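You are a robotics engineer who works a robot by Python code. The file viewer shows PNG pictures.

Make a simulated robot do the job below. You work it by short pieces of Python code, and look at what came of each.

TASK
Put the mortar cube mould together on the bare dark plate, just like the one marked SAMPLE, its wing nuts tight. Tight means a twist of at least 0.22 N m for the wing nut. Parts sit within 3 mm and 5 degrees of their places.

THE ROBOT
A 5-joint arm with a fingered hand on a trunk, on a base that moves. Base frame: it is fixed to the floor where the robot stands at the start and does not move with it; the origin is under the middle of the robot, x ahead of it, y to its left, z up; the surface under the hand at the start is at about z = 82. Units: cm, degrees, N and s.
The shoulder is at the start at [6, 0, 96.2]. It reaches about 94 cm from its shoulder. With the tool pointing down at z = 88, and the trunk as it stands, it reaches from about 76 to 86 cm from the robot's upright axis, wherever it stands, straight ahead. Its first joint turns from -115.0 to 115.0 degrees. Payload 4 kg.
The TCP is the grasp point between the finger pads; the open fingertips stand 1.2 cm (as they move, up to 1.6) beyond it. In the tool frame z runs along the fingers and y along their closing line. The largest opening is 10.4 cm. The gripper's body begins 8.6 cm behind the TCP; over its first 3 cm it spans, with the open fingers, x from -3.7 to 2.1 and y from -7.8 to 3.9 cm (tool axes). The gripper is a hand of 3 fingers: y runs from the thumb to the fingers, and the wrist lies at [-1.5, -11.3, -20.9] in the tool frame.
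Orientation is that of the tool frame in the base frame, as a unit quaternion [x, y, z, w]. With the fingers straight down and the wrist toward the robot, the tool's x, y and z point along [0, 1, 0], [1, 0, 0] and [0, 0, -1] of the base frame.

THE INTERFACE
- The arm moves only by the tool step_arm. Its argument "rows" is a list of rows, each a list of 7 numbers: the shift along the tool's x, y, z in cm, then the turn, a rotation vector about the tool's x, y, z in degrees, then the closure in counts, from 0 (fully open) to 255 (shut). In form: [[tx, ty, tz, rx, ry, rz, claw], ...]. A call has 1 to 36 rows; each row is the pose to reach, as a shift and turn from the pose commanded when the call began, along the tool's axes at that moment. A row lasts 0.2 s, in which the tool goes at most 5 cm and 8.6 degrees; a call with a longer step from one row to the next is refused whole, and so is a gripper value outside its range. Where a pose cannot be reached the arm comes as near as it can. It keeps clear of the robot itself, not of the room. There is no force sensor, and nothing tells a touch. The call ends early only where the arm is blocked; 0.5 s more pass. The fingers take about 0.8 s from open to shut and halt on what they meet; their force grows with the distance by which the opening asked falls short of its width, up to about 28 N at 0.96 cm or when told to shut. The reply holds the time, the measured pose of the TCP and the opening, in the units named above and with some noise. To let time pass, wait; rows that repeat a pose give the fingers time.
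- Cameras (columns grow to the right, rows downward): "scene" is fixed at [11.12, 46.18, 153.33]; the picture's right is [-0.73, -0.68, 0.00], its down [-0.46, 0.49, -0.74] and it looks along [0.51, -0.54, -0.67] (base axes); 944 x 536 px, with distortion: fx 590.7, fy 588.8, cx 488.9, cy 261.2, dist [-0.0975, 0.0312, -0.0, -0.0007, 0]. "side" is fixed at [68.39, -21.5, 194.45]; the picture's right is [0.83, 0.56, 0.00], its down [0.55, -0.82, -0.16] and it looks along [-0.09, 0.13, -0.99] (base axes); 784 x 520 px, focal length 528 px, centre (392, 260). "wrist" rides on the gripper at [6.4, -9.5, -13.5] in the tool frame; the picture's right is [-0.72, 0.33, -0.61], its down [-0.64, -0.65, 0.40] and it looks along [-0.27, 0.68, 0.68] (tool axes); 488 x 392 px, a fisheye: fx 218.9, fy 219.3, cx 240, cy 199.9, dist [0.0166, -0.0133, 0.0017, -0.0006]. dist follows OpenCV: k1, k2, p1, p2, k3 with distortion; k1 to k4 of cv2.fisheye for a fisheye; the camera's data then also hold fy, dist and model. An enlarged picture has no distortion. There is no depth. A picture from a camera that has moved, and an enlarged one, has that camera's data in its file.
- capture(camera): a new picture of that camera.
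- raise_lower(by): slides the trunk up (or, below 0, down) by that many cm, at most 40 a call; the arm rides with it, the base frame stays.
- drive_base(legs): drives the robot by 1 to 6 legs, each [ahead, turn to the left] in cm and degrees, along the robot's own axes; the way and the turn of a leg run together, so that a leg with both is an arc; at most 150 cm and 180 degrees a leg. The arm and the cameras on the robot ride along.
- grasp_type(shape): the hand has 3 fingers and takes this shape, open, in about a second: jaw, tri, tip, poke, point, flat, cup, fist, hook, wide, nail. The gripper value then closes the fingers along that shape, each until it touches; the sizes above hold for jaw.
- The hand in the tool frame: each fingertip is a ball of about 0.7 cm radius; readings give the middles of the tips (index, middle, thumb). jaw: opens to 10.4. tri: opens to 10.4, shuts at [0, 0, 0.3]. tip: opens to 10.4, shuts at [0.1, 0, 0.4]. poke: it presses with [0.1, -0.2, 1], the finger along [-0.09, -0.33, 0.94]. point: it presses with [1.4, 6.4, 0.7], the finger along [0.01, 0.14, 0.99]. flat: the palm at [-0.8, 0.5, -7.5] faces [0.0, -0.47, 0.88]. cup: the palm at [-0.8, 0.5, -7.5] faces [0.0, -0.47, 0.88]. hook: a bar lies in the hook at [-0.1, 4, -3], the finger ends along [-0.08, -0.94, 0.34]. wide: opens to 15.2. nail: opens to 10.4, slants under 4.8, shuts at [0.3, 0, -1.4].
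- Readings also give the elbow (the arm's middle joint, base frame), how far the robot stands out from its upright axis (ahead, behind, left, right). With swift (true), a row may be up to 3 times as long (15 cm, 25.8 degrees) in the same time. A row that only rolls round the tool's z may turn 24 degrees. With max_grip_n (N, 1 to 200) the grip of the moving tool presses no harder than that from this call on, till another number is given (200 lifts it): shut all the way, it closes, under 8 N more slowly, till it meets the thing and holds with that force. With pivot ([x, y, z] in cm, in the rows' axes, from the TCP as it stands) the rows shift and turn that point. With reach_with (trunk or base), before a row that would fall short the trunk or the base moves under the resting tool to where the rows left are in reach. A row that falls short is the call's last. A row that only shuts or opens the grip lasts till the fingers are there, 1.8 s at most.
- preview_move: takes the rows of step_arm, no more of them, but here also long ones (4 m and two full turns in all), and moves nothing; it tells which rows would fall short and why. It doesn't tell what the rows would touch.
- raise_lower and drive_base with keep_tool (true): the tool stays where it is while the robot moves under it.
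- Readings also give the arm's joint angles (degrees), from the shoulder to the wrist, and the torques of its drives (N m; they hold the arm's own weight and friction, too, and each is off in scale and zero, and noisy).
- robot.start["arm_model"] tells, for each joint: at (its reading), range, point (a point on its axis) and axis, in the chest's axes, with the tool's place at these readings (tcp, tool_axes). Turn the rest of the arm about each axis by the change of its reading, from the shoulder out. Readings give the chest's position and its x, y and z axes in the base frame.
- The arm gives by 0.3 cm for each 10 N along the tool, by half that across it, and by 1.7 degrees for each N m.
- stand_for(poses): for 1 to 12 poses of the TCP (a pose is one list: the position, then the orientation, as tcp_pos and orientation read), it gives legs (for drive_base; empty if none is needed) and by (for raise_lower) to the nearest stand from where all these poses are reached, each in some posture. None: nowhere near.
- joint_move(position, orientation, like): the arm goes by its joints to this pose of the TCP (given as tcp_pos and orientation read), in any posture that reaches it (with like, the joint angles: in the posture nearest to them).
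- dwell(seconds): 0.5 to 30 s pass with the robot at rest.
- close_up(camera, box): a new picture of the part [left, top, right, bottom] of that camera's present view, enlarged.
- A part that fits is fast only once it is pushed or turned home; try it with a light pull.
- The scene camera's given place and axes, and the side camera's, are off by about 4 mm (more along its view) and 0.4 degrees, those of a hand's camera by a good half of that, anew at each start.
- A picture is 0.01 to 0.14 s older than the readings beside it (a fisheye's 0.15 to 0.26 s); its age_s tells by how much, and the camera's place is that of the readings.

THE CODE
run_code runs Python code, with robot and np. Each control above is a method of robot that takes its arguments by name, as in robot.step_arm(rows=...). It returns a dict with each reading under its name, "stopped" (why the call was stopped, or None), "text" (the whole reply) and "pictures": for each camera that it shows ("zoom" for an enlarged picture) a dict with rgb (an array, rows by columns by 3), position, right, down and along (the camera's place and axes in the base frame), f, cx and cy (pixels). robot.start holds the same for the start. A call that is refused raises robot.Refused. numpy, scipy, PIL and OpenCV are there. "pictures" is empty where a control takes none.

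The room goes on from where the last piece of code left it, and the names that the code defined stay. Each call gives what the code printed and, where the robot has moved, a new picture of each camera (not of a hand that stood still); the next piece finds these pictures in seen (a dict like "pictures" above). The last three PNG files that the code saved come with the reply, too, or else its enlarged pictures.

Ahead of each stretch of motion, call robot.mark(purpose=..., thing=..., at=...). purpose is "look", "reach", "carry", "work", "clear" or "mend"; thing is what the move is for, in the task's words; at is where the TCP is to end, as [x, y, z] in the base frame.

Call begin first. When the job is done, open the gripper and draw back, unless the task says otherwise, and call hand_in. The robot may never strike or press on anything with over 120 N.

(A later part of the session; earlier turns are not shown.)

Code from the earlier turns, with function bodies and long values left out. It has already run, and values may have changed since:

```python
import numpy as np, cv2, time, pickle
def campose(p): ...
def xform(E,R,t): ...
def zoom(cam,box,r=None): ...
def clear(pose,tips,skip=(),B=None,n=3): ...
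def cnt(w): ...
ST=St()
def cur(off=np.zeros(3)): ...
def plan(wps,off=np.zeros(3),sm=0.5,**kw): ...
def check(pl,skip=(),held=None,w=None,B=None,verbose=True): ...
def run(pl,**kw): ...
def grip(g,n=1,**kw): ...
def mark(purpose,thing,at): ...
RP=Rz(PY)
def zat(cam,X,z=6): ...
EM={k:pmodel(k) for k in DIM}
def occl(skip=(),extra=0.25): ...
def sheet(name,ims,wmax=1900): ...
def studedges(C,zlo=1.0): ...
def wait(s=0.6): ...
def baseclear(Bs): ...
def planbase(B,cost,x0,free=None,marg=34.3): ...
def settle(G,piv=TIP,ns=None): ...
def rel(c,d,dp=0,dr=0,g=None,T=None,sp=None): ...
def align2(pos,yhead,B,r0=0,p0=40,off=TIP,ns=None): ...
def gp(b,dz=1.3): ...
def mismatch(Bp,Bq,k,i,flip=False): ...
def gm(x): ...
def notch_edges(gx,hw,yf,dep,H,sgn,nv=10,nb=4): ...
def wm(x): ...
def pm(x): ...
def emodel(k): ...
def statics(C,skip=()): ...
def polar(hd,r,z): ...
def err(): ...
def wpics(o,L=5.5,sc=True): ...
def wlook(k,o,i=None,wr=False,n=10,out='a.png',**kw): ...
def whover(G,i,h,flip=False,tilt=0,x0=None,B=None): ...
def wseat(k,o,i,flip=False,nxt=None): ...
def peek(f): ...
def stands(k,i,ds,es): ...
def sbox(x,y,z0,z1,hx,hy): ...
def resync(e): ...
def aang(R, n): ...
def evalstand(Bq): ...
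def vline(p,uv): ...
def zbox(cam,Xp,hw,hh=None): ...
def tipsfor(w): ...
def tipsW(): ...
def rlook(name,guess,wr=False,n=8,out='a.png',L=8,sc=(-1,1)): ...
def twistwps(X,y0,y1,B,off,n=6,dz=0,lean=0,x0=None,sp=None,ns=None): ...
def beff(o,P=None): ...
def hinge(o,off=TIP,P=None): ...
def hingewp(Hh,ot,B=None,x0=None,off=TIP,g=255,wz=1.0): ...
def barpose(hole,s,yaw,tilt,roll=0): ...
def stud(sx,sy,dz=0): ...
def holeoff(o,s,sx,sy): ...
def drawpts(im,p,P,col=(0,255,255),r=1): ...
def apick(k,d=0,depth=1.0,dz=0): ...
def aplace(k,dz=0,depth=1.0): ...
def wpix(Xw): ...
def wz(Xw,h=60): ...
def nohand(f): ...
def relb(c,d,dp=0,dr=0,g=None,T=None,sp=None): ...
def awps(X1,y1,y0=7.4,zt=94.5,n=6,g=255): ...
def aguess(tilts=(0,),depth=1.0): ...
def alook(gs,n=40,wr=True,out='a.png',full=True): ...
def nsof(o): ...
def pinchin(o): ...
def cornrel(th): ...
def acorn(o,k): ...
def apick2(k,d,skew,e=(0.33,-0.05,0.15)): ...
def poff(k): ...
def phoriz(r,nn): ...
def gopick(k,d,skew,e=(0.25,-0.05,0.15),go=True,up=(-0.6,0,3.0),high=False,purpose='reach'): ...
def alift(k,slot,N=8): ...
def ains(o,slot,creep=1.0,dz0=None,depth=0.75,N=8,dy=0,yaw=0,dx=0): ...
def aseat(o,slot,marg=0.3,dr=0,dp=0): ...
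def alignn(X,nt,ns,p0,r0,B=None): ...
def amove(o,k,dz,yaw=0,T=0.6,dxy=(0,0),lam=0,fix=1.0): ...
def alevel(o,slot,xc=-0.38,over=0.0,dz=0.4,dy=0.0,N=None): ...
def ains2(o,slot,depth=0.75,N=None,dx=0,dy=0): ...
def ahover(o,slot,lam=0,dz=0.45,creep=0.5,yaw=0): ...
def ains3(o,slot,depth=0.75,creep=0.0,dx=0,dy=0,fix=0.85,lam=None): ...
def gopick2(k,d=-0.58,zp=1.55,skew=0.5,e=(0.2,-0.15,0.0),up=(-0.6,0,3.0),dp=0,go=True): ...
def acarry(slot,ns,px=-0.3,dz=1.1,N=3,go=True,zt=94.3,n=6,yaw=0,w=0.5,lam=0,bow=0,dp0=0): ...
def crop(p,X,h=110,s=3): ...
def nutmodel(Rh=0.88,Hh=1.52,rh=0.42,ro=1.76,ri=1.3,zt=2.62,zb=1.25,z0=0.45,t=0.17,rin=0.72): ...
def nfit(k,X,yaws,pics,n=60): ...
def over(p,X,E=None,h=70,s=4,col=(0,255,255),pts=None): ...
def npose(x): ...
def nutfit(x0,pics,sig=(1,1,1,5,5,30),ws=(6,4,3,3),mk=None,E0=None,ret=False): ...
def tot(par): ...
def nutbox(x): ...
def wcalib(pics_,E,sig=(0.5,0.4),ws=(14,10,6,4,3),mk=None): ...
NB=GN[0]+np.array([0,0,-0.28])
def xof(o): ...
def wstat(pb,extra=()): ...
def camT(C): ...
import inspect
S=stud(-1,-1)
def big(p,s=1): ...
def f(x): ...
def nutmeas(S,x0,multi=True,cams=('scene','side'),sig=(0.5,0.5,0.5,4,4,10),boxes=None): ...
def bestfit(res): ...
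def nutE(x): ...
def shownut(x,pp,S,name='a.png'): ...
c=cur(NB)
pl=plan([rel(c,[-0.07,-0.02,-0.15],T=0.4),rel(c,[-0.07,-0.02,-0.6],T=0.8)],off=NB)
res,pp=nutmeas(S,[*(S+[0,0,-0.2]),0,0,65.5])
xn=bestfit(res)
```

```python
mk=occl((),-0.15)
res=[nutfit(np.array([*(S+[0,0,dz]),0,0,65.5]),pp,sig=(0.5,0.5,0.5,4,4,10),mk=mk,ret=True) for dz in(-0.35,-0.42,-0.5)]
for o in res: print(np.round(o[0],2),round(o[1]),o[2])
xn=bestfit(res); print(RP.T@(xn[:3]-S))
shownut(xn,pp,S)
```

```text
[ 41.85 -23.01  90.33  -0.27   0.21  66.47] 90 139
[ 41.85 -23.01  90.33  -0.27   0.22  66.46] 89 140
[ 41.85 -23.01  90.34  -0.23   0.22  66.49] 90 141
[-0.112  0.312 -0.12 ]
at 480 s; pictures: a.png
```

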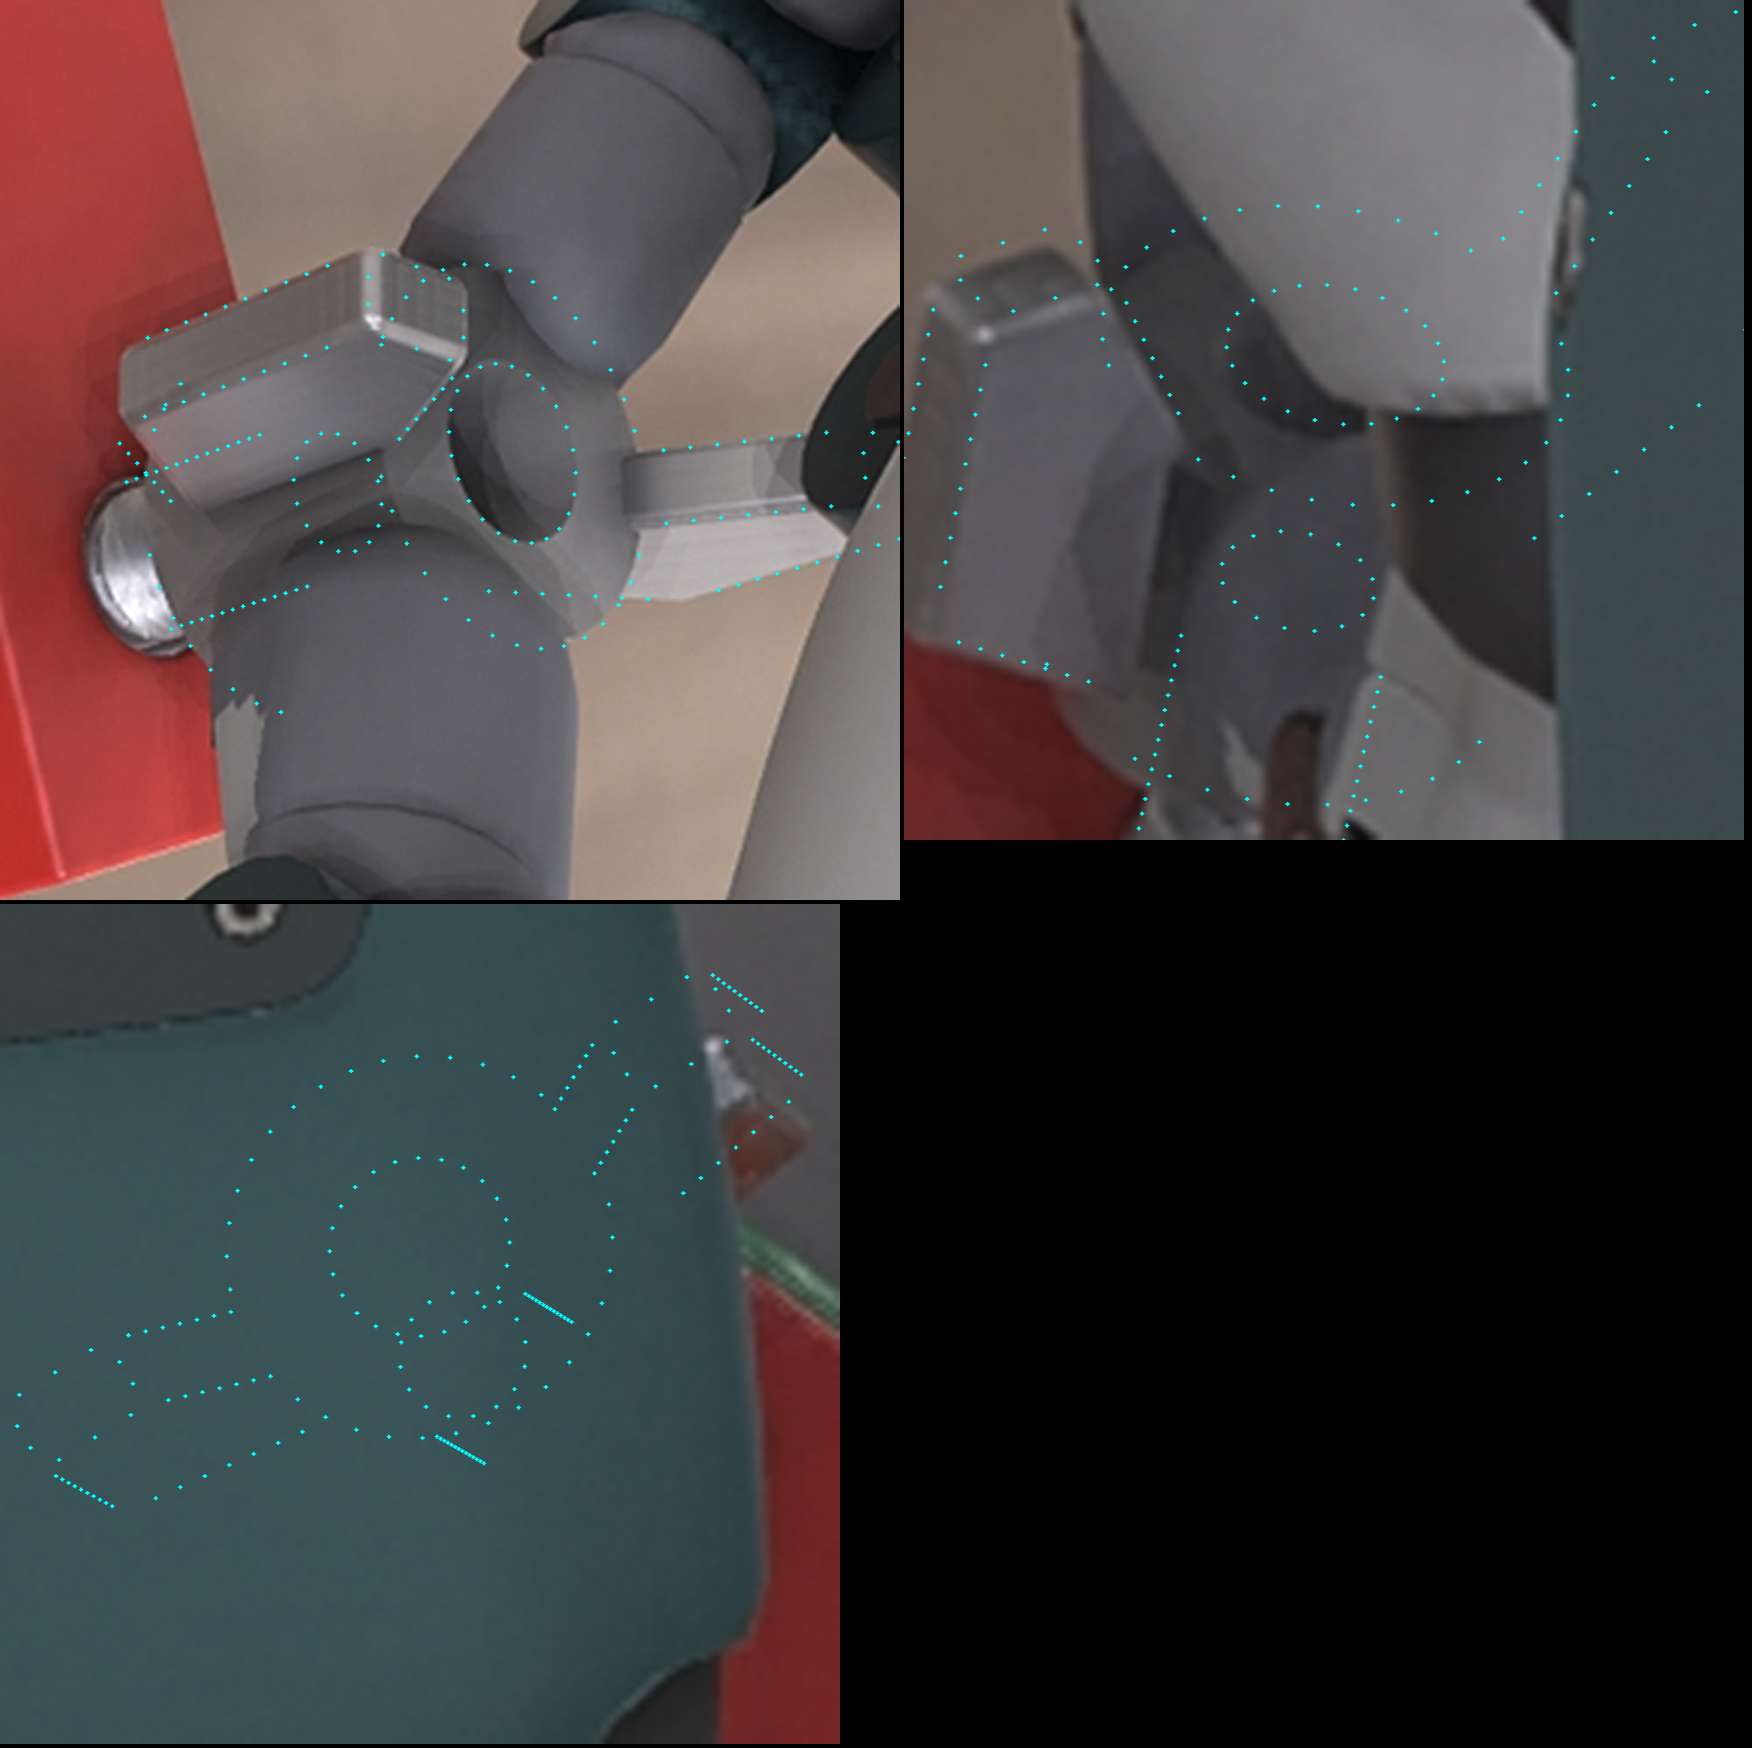

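```python
def wfix(h=45,ctr=(232,243)):
    return zoom('wrist',(ctr[0]-h,ctr[1]-h,ctr[0]+h,ctr[1]+h),ST.last)
w0=wfix()
c=cur(NB)
pl=plan([rel(c,[-0.02,0,-0.4],T=0.8)],off=NB)
r=run(pl)
w1=wfix()
ps=zat('scene',S+[0,0,1]); pd=zat('side',S+[0,0,1])
sheet('a.png',[np.array(big(w0,2)),np.array(big(w1,2))])
x_=np.array([*(S+[0,0,-0.82]),0,0,65.5])
shownut(x_,[ps,pd],S,'b.png')
```

```text
t 482.2 tcp [ 41.8  -23.48  90.02] err [0.039 0.003 0.522] [-0.018  0.423  0.475] w 1.05 q [ 45.9  54.1  46.2  39.8 -11.8] tq [  0.93 -23.42  -8.8   -0.68   0.05] B [ -4.642  43.863  96.164 -12.996] tips [[0.31, 1.18, -1.33], [-0.9, -0.28, -5.71], [0.18, -1.46, -1.51]]
at 482 s; pictures: scene, wrist, side, a.png, b.png
```

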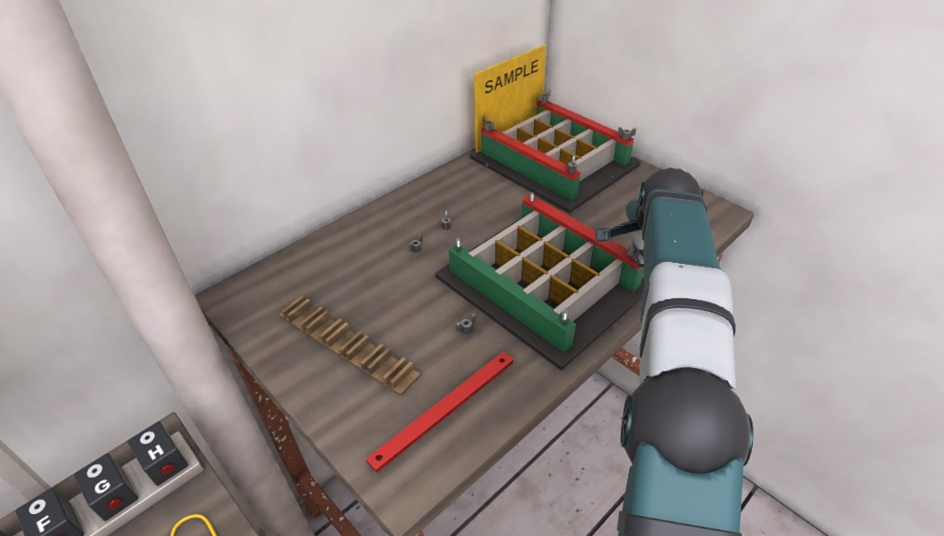

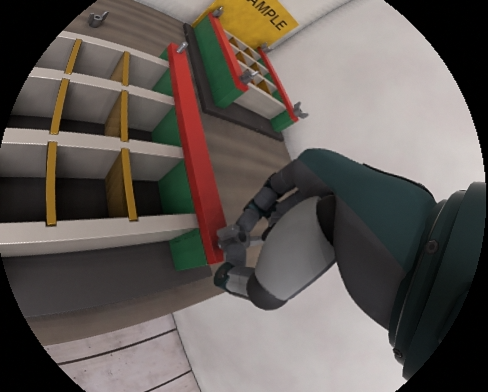

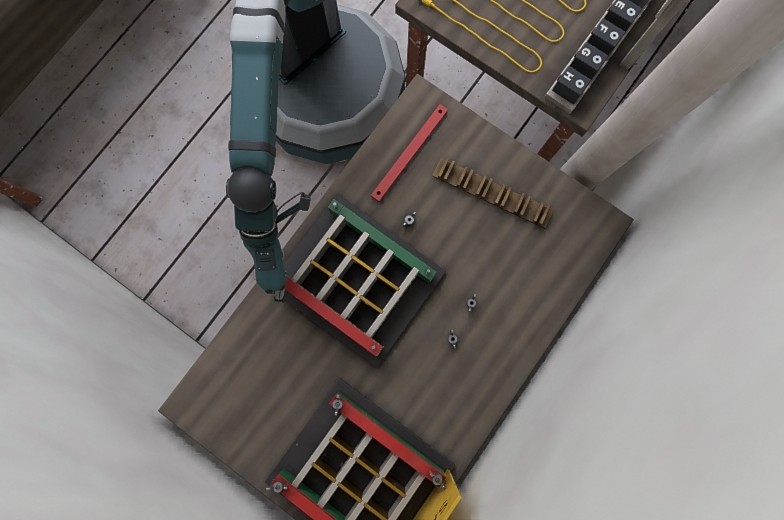

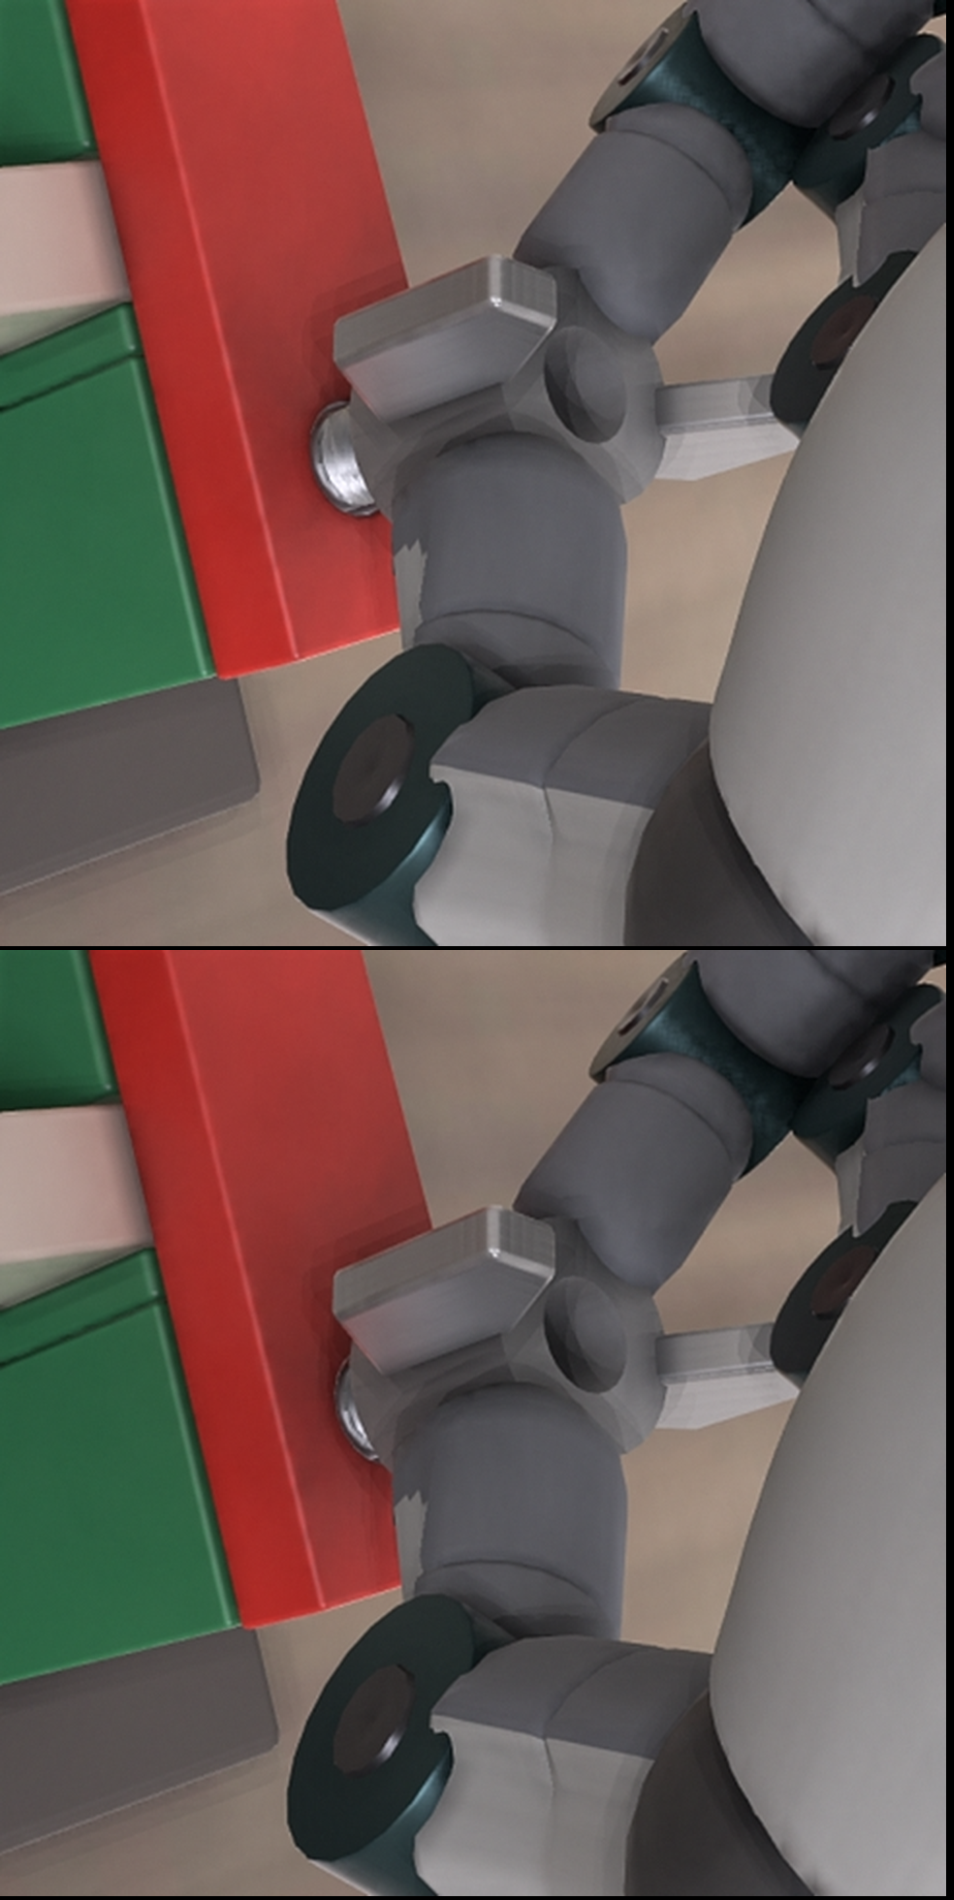

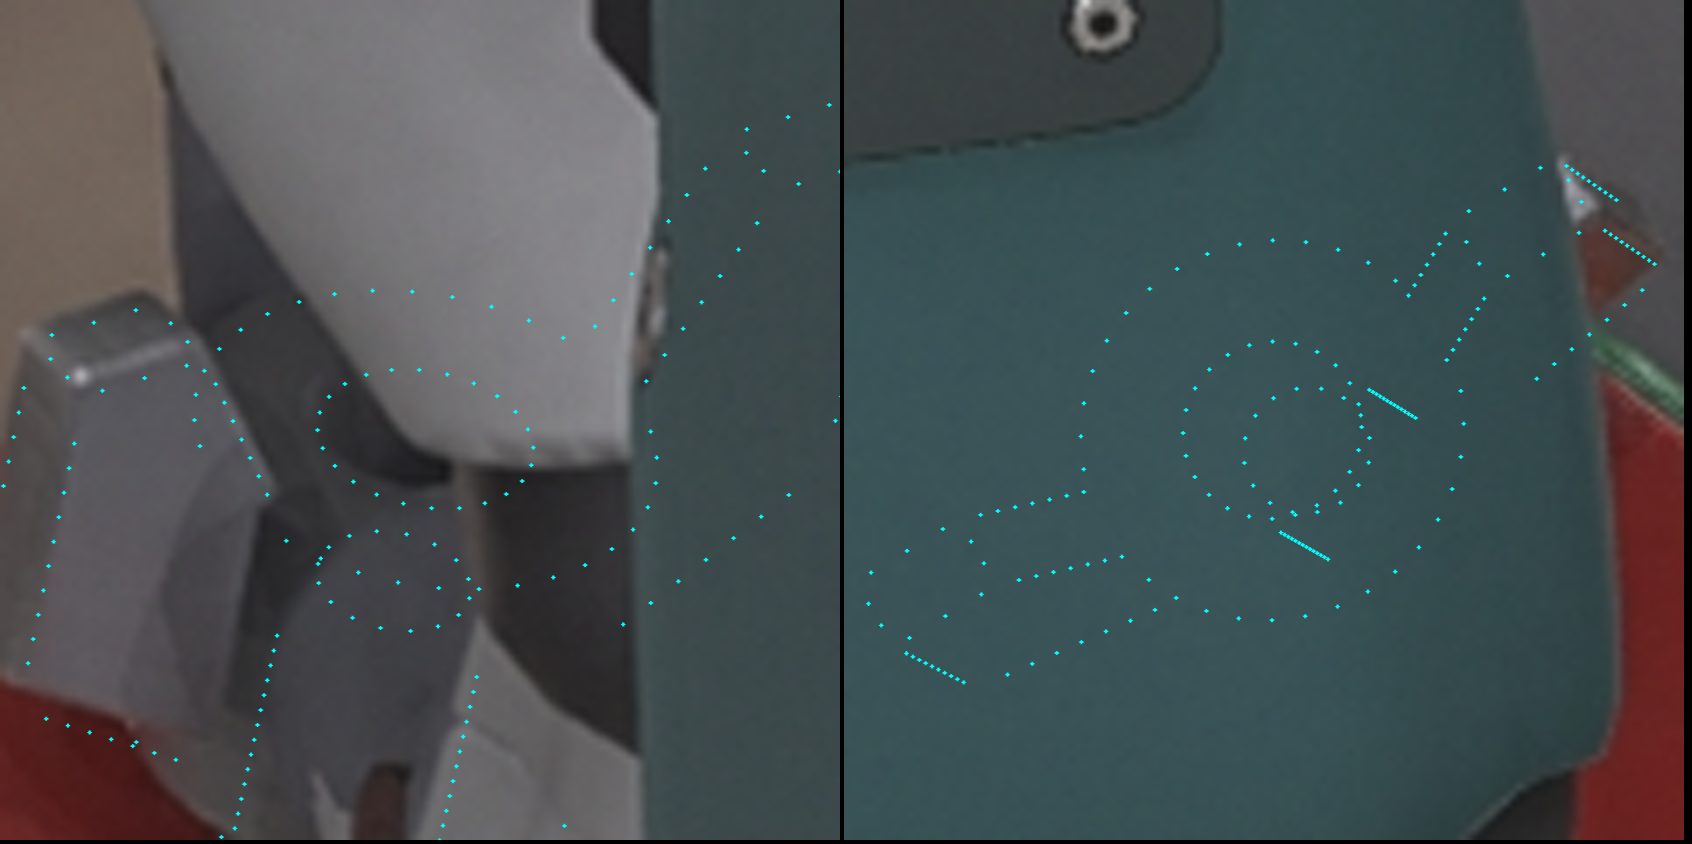

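```python
c=cur(NB)
pl=plan([rel(c,[0,0,-0.4],T=0.8)],off=NB)
r=run(pl)
w2=wfix()
ps=zat('scene',S+[0,0,1]); pd=zat('side',S+[0,0,1])
sheet('a.png',[np.array(big(w1,2))[200:750,150:900],np.array(big(w2,2))[200:750,150:900]])
x_=np.array([*(S+[0,0,-1.1]),0,0,65.5])
shownut(x_,[ps,pd],S,'b.png')
```

```text
t 483.7 tcp [ 41.86 -23.54  89.7 ] err [ 0.099 -0.057  0.602] [-0.17   0.498  0.515] w 1.08 q [ 46.   54.2  46.5  39.2 -11.8] tq [  0.14 -20.89  -6.71  -0.29   0.1 ] B [ -4.642  43.863  96.165 -12.996] tips [[0.31, 1.18, -1.33], [-0.9, -0.28, -5.71], [0.18, -1.46, -1.51]]
at 484 s; pictures: scene, wrist, side, a.png, b.png
```

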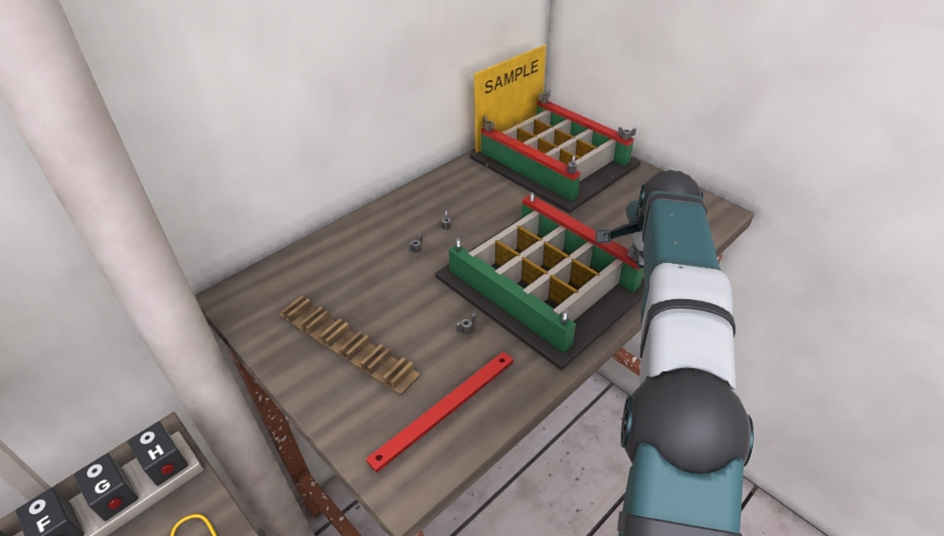

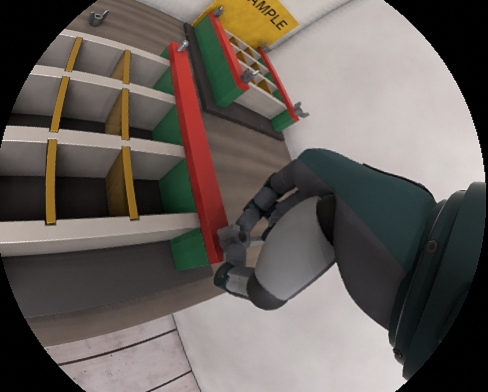

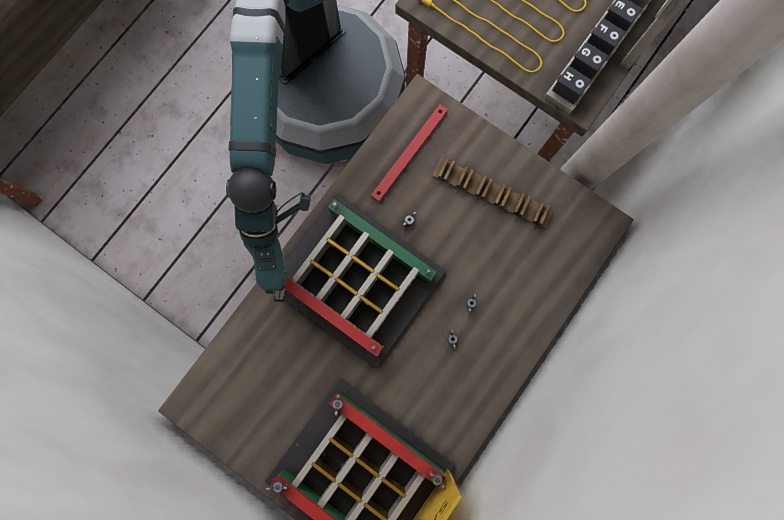

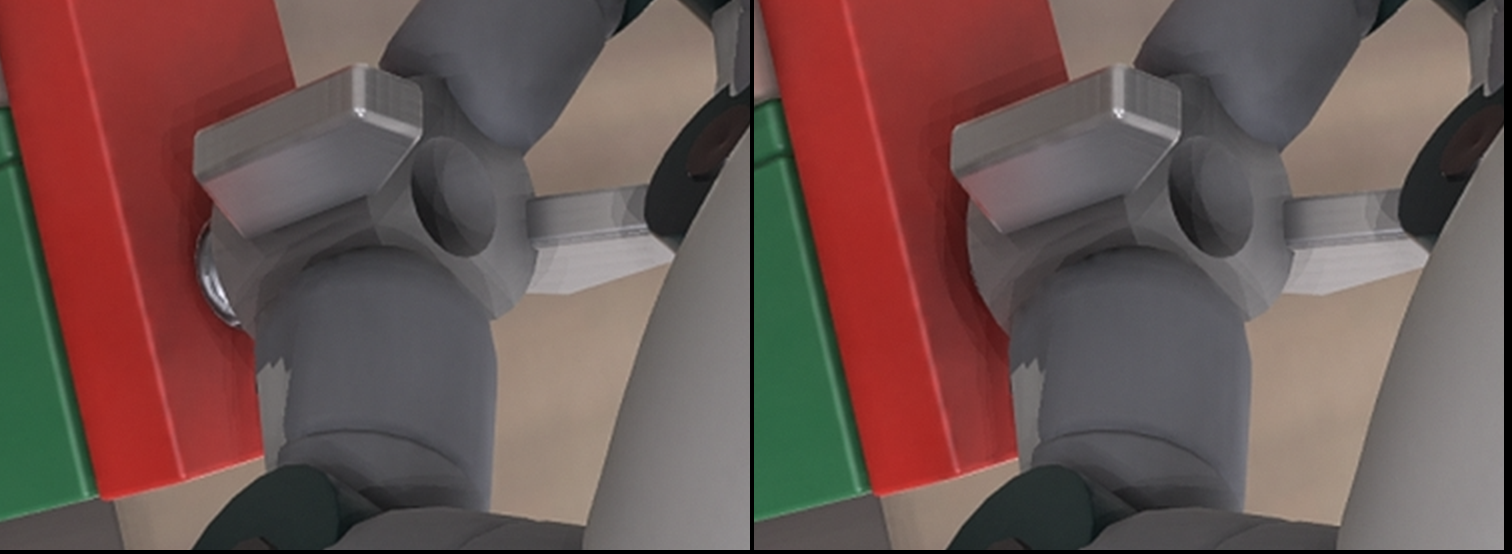

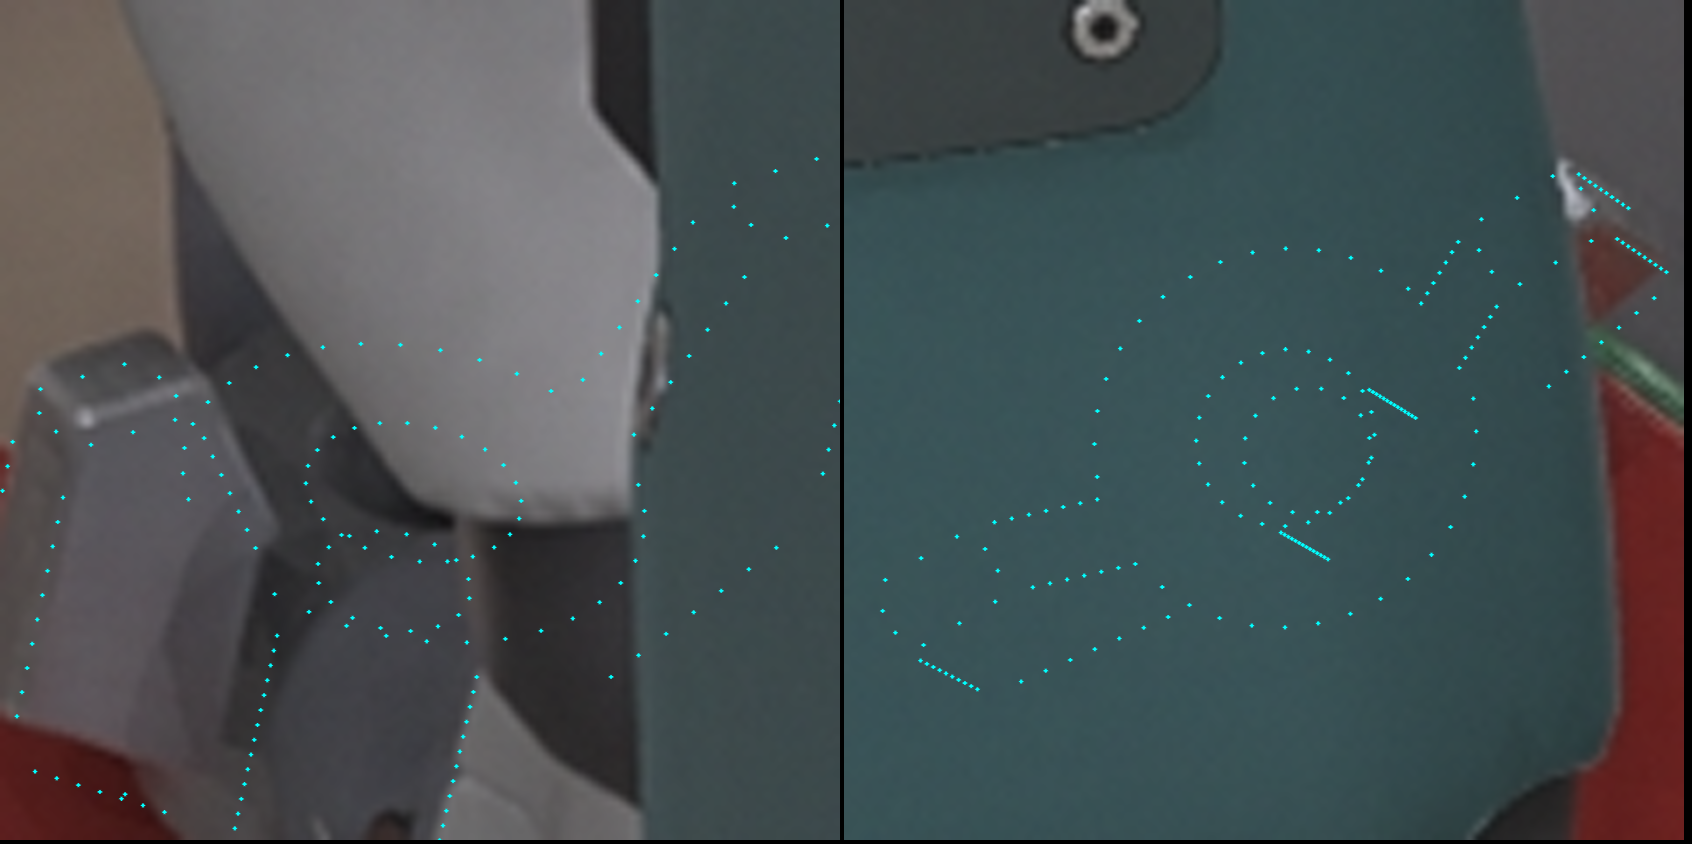

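```python
c=cur(NB)
mark('clear','wing nut',list(ST.cmd[0]+[0,0,6]))
r=grip(cnt(3.2),1)
w3=wfix()
pl=plan([rel(c,[0,0,2.5],g=cnt(3.2),T=0.6),rel(c,[0,0,6.0],g=cnt(3.2),T=0.6)],off=NB)
r=run(pl)
pw=wz(S+[0,0,0],45)
ps=zat('scene',S+[0,0,0]); pd=zat('side',S+[0,0,0])
sheet('a.png',[np.array(big(w3,2))[200:750,150:900],np.array(big(pw,2))[200:750,150:900]])
x_=np.array([*(S+[0,0,-0.95]),0,0,65.5])
shownut(x_,[pw,ps,pd],S,'b.png')
```

```text
t 485.0 tcp [ 41.84 -23.5   89.69] err [ 0.079 -0.017  0.592] [-0.131  0.391  0.52 ] w 3.27 q [ 46.   54.1  46.8  39.1 -11.9] tq [  0.83 -21.01  -6.66  -0.69   0.07] B [ -4.643  43.863  96.165 -12.996] tips [[0.23, 2.29, -1.41], [-0.88, -0.48, -4.92], [0.1, -2.44, -1.52]]
t 487.3 tcp [ 41.94 -23.44  95.43] err [0.179 0.043 0.332] [0.089 0.462 0.469] w 3.26 q [ 46.   54.   37.4  48.6 -11.8] tq [  0.62 -23.25  -8.41  -0.74   0.11] B [ -4.643  43.863  96.166 -12.996] tips [[0.23, 2.29, -1.41], [-0.88, -0.34, -4.67], [0.17, -2.36, -1.53]]
at 487 s; pictures: scene, wrist, side, a.png, b.png
```

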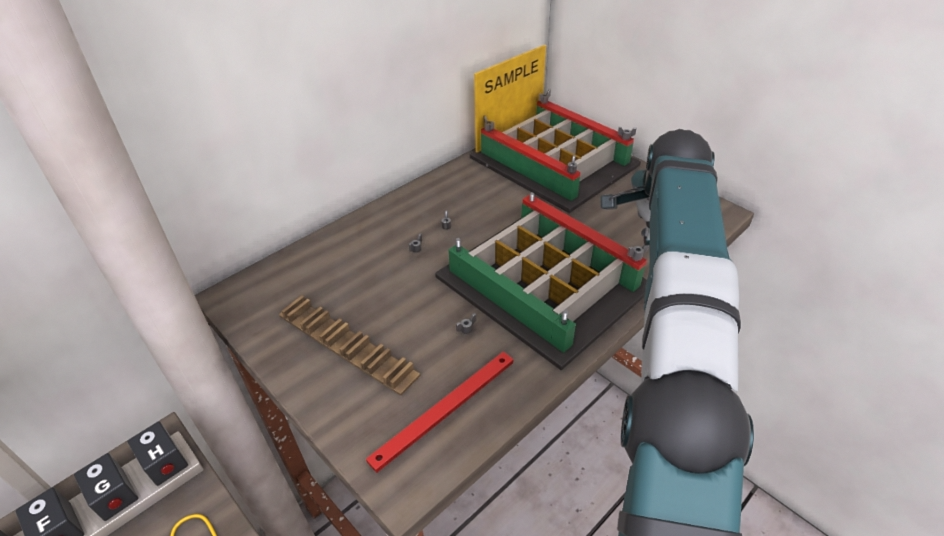

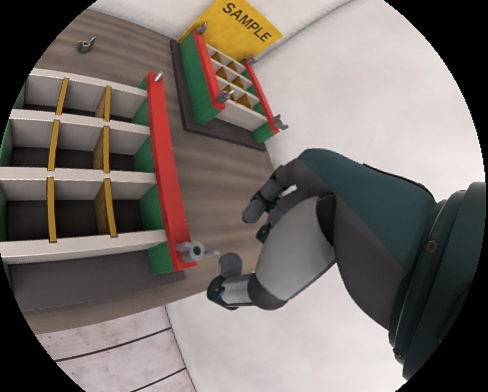

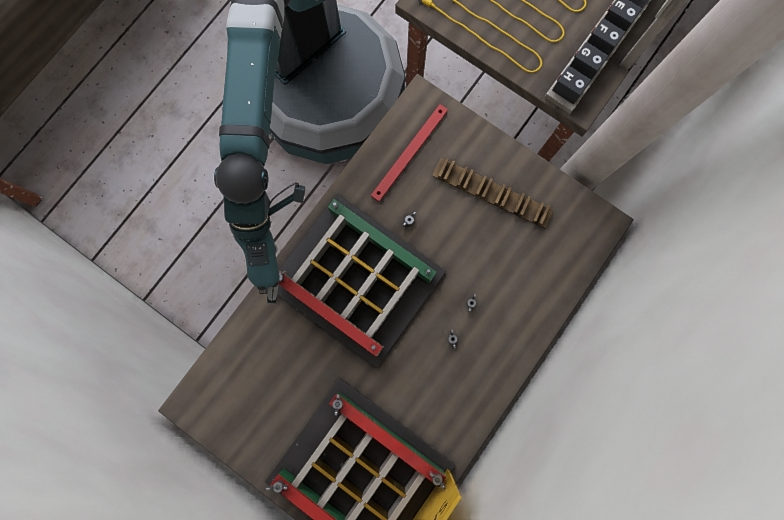

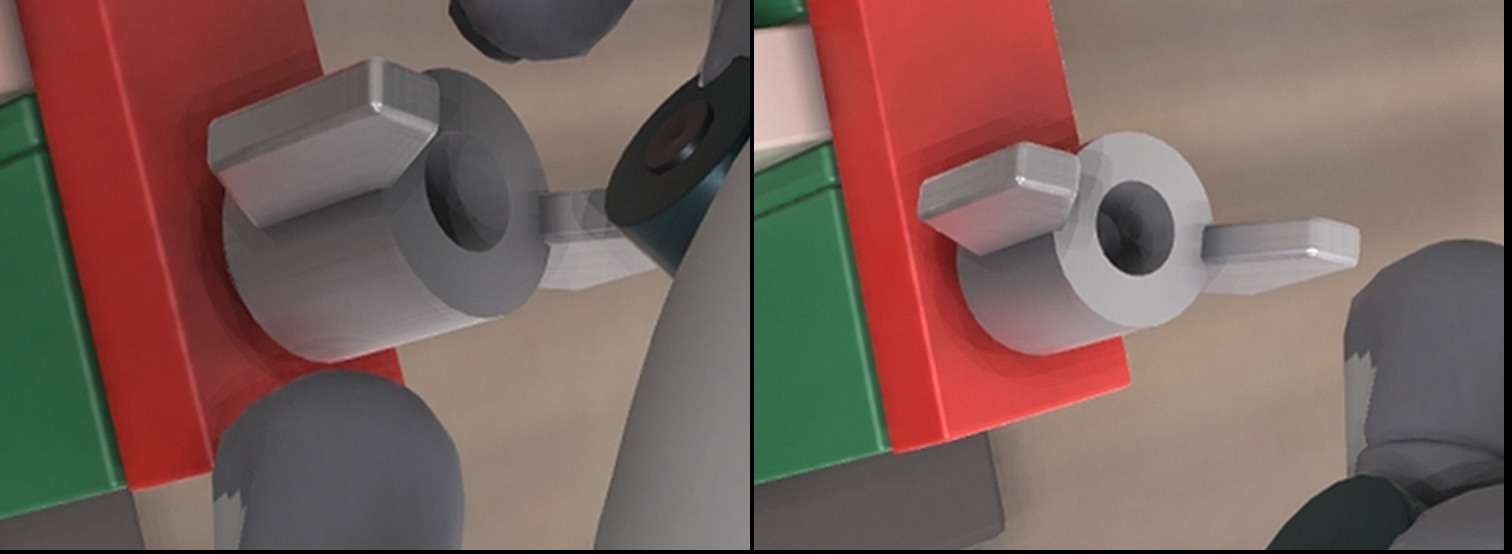

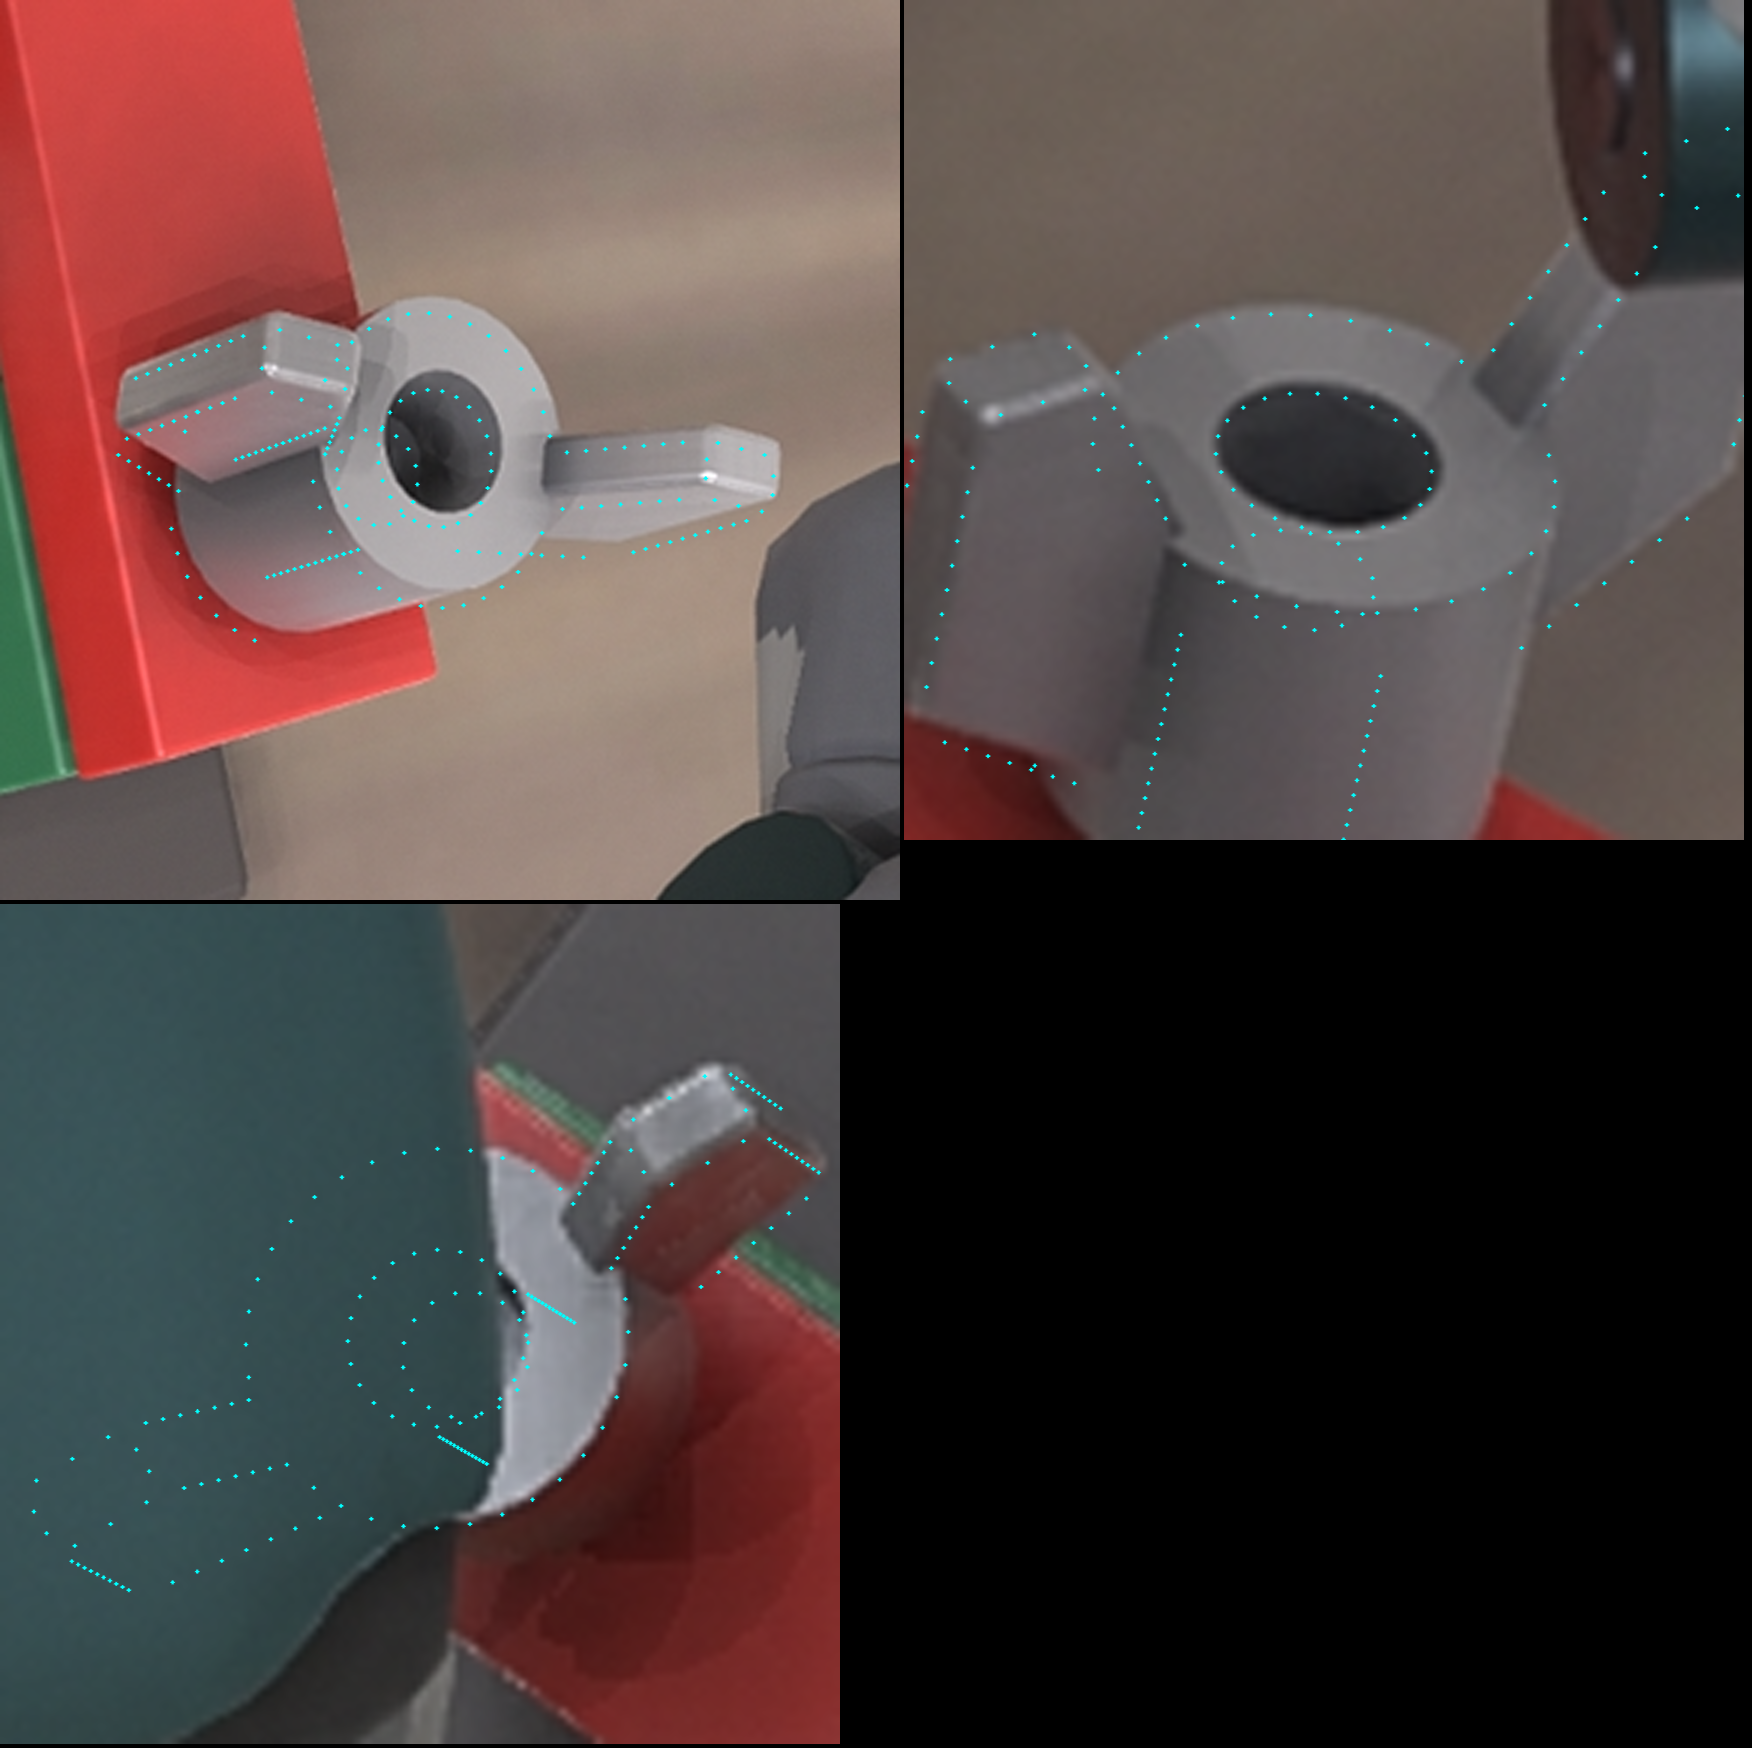

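```python
res,pp=nutmeas(S,[*(S+[0,0,-0.87]),0,0,65.5],sig=(0.15,0.15,0.5,3,3,10))
for o in res: print(np.round(o[0],2),round(o[1]),o[2])
xn=bestfit(res); print(RP.T@(xn[:3]-S))
shownut(xn,pp,S)
print(robot.start['arm_model'])
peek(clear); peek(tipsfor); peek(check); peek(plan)
```

```text
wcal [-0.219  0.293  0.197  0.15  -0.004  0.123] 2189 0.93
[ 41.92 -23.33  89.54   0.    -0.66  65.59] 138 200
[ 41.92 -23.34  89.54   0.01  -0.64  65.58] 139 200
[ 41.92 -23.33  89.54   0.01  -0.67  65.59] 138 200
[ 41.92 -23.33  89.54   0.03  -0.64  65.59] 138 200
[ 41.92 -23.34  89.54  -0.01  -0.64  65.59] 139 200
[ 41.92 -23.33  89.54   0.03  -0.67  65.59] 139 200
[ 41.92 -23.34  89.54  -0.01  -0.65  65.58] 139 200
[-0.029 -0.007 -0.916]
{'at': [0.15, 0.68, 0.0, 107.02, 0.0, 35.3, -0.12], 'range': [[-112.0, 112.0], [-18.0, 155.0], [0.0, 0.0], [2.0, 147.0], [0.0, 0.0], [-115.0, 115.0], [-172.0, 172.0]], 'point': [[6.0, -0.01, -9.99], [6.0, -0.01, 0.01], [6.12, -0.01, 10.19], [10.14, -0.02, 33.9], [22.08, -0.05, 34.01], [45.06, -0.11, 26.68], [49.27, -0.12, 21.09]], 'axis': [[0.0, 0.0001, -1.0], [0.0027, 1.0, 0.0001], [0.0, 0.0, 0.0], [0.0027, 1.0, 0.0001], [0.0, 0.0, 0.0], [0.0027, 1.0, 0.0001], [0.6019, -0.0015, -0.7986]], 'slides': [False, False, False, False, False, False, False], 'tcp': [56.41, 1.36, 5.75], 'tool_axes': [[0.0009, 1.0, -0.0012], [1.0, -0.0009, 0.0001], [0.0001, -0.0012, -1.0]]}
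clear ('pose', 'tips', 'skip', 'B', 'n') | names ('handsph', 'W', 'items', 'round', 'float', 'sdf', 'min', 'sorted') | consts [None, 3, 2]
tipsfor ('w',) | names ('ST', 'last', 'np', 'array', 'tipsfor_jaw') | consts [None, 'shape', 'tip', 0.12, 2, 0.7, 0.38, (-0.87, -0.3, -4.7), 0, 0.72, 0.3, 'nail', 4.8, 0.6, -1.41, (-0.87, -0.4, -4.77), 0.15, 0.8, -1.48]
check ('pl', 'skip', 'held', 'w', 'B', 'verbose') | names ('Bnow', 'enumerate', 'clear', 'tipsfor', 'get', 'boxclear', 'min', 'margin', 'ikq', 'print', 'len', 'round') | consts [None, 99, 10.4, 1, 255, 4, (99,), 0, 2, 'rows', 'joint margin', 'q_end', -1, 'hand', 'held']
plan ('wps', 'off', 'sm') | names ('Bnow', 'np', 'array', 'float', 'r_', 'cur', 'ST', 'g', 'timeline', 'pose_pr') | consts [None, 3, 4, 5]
at 487 s; pictures: a.png
```

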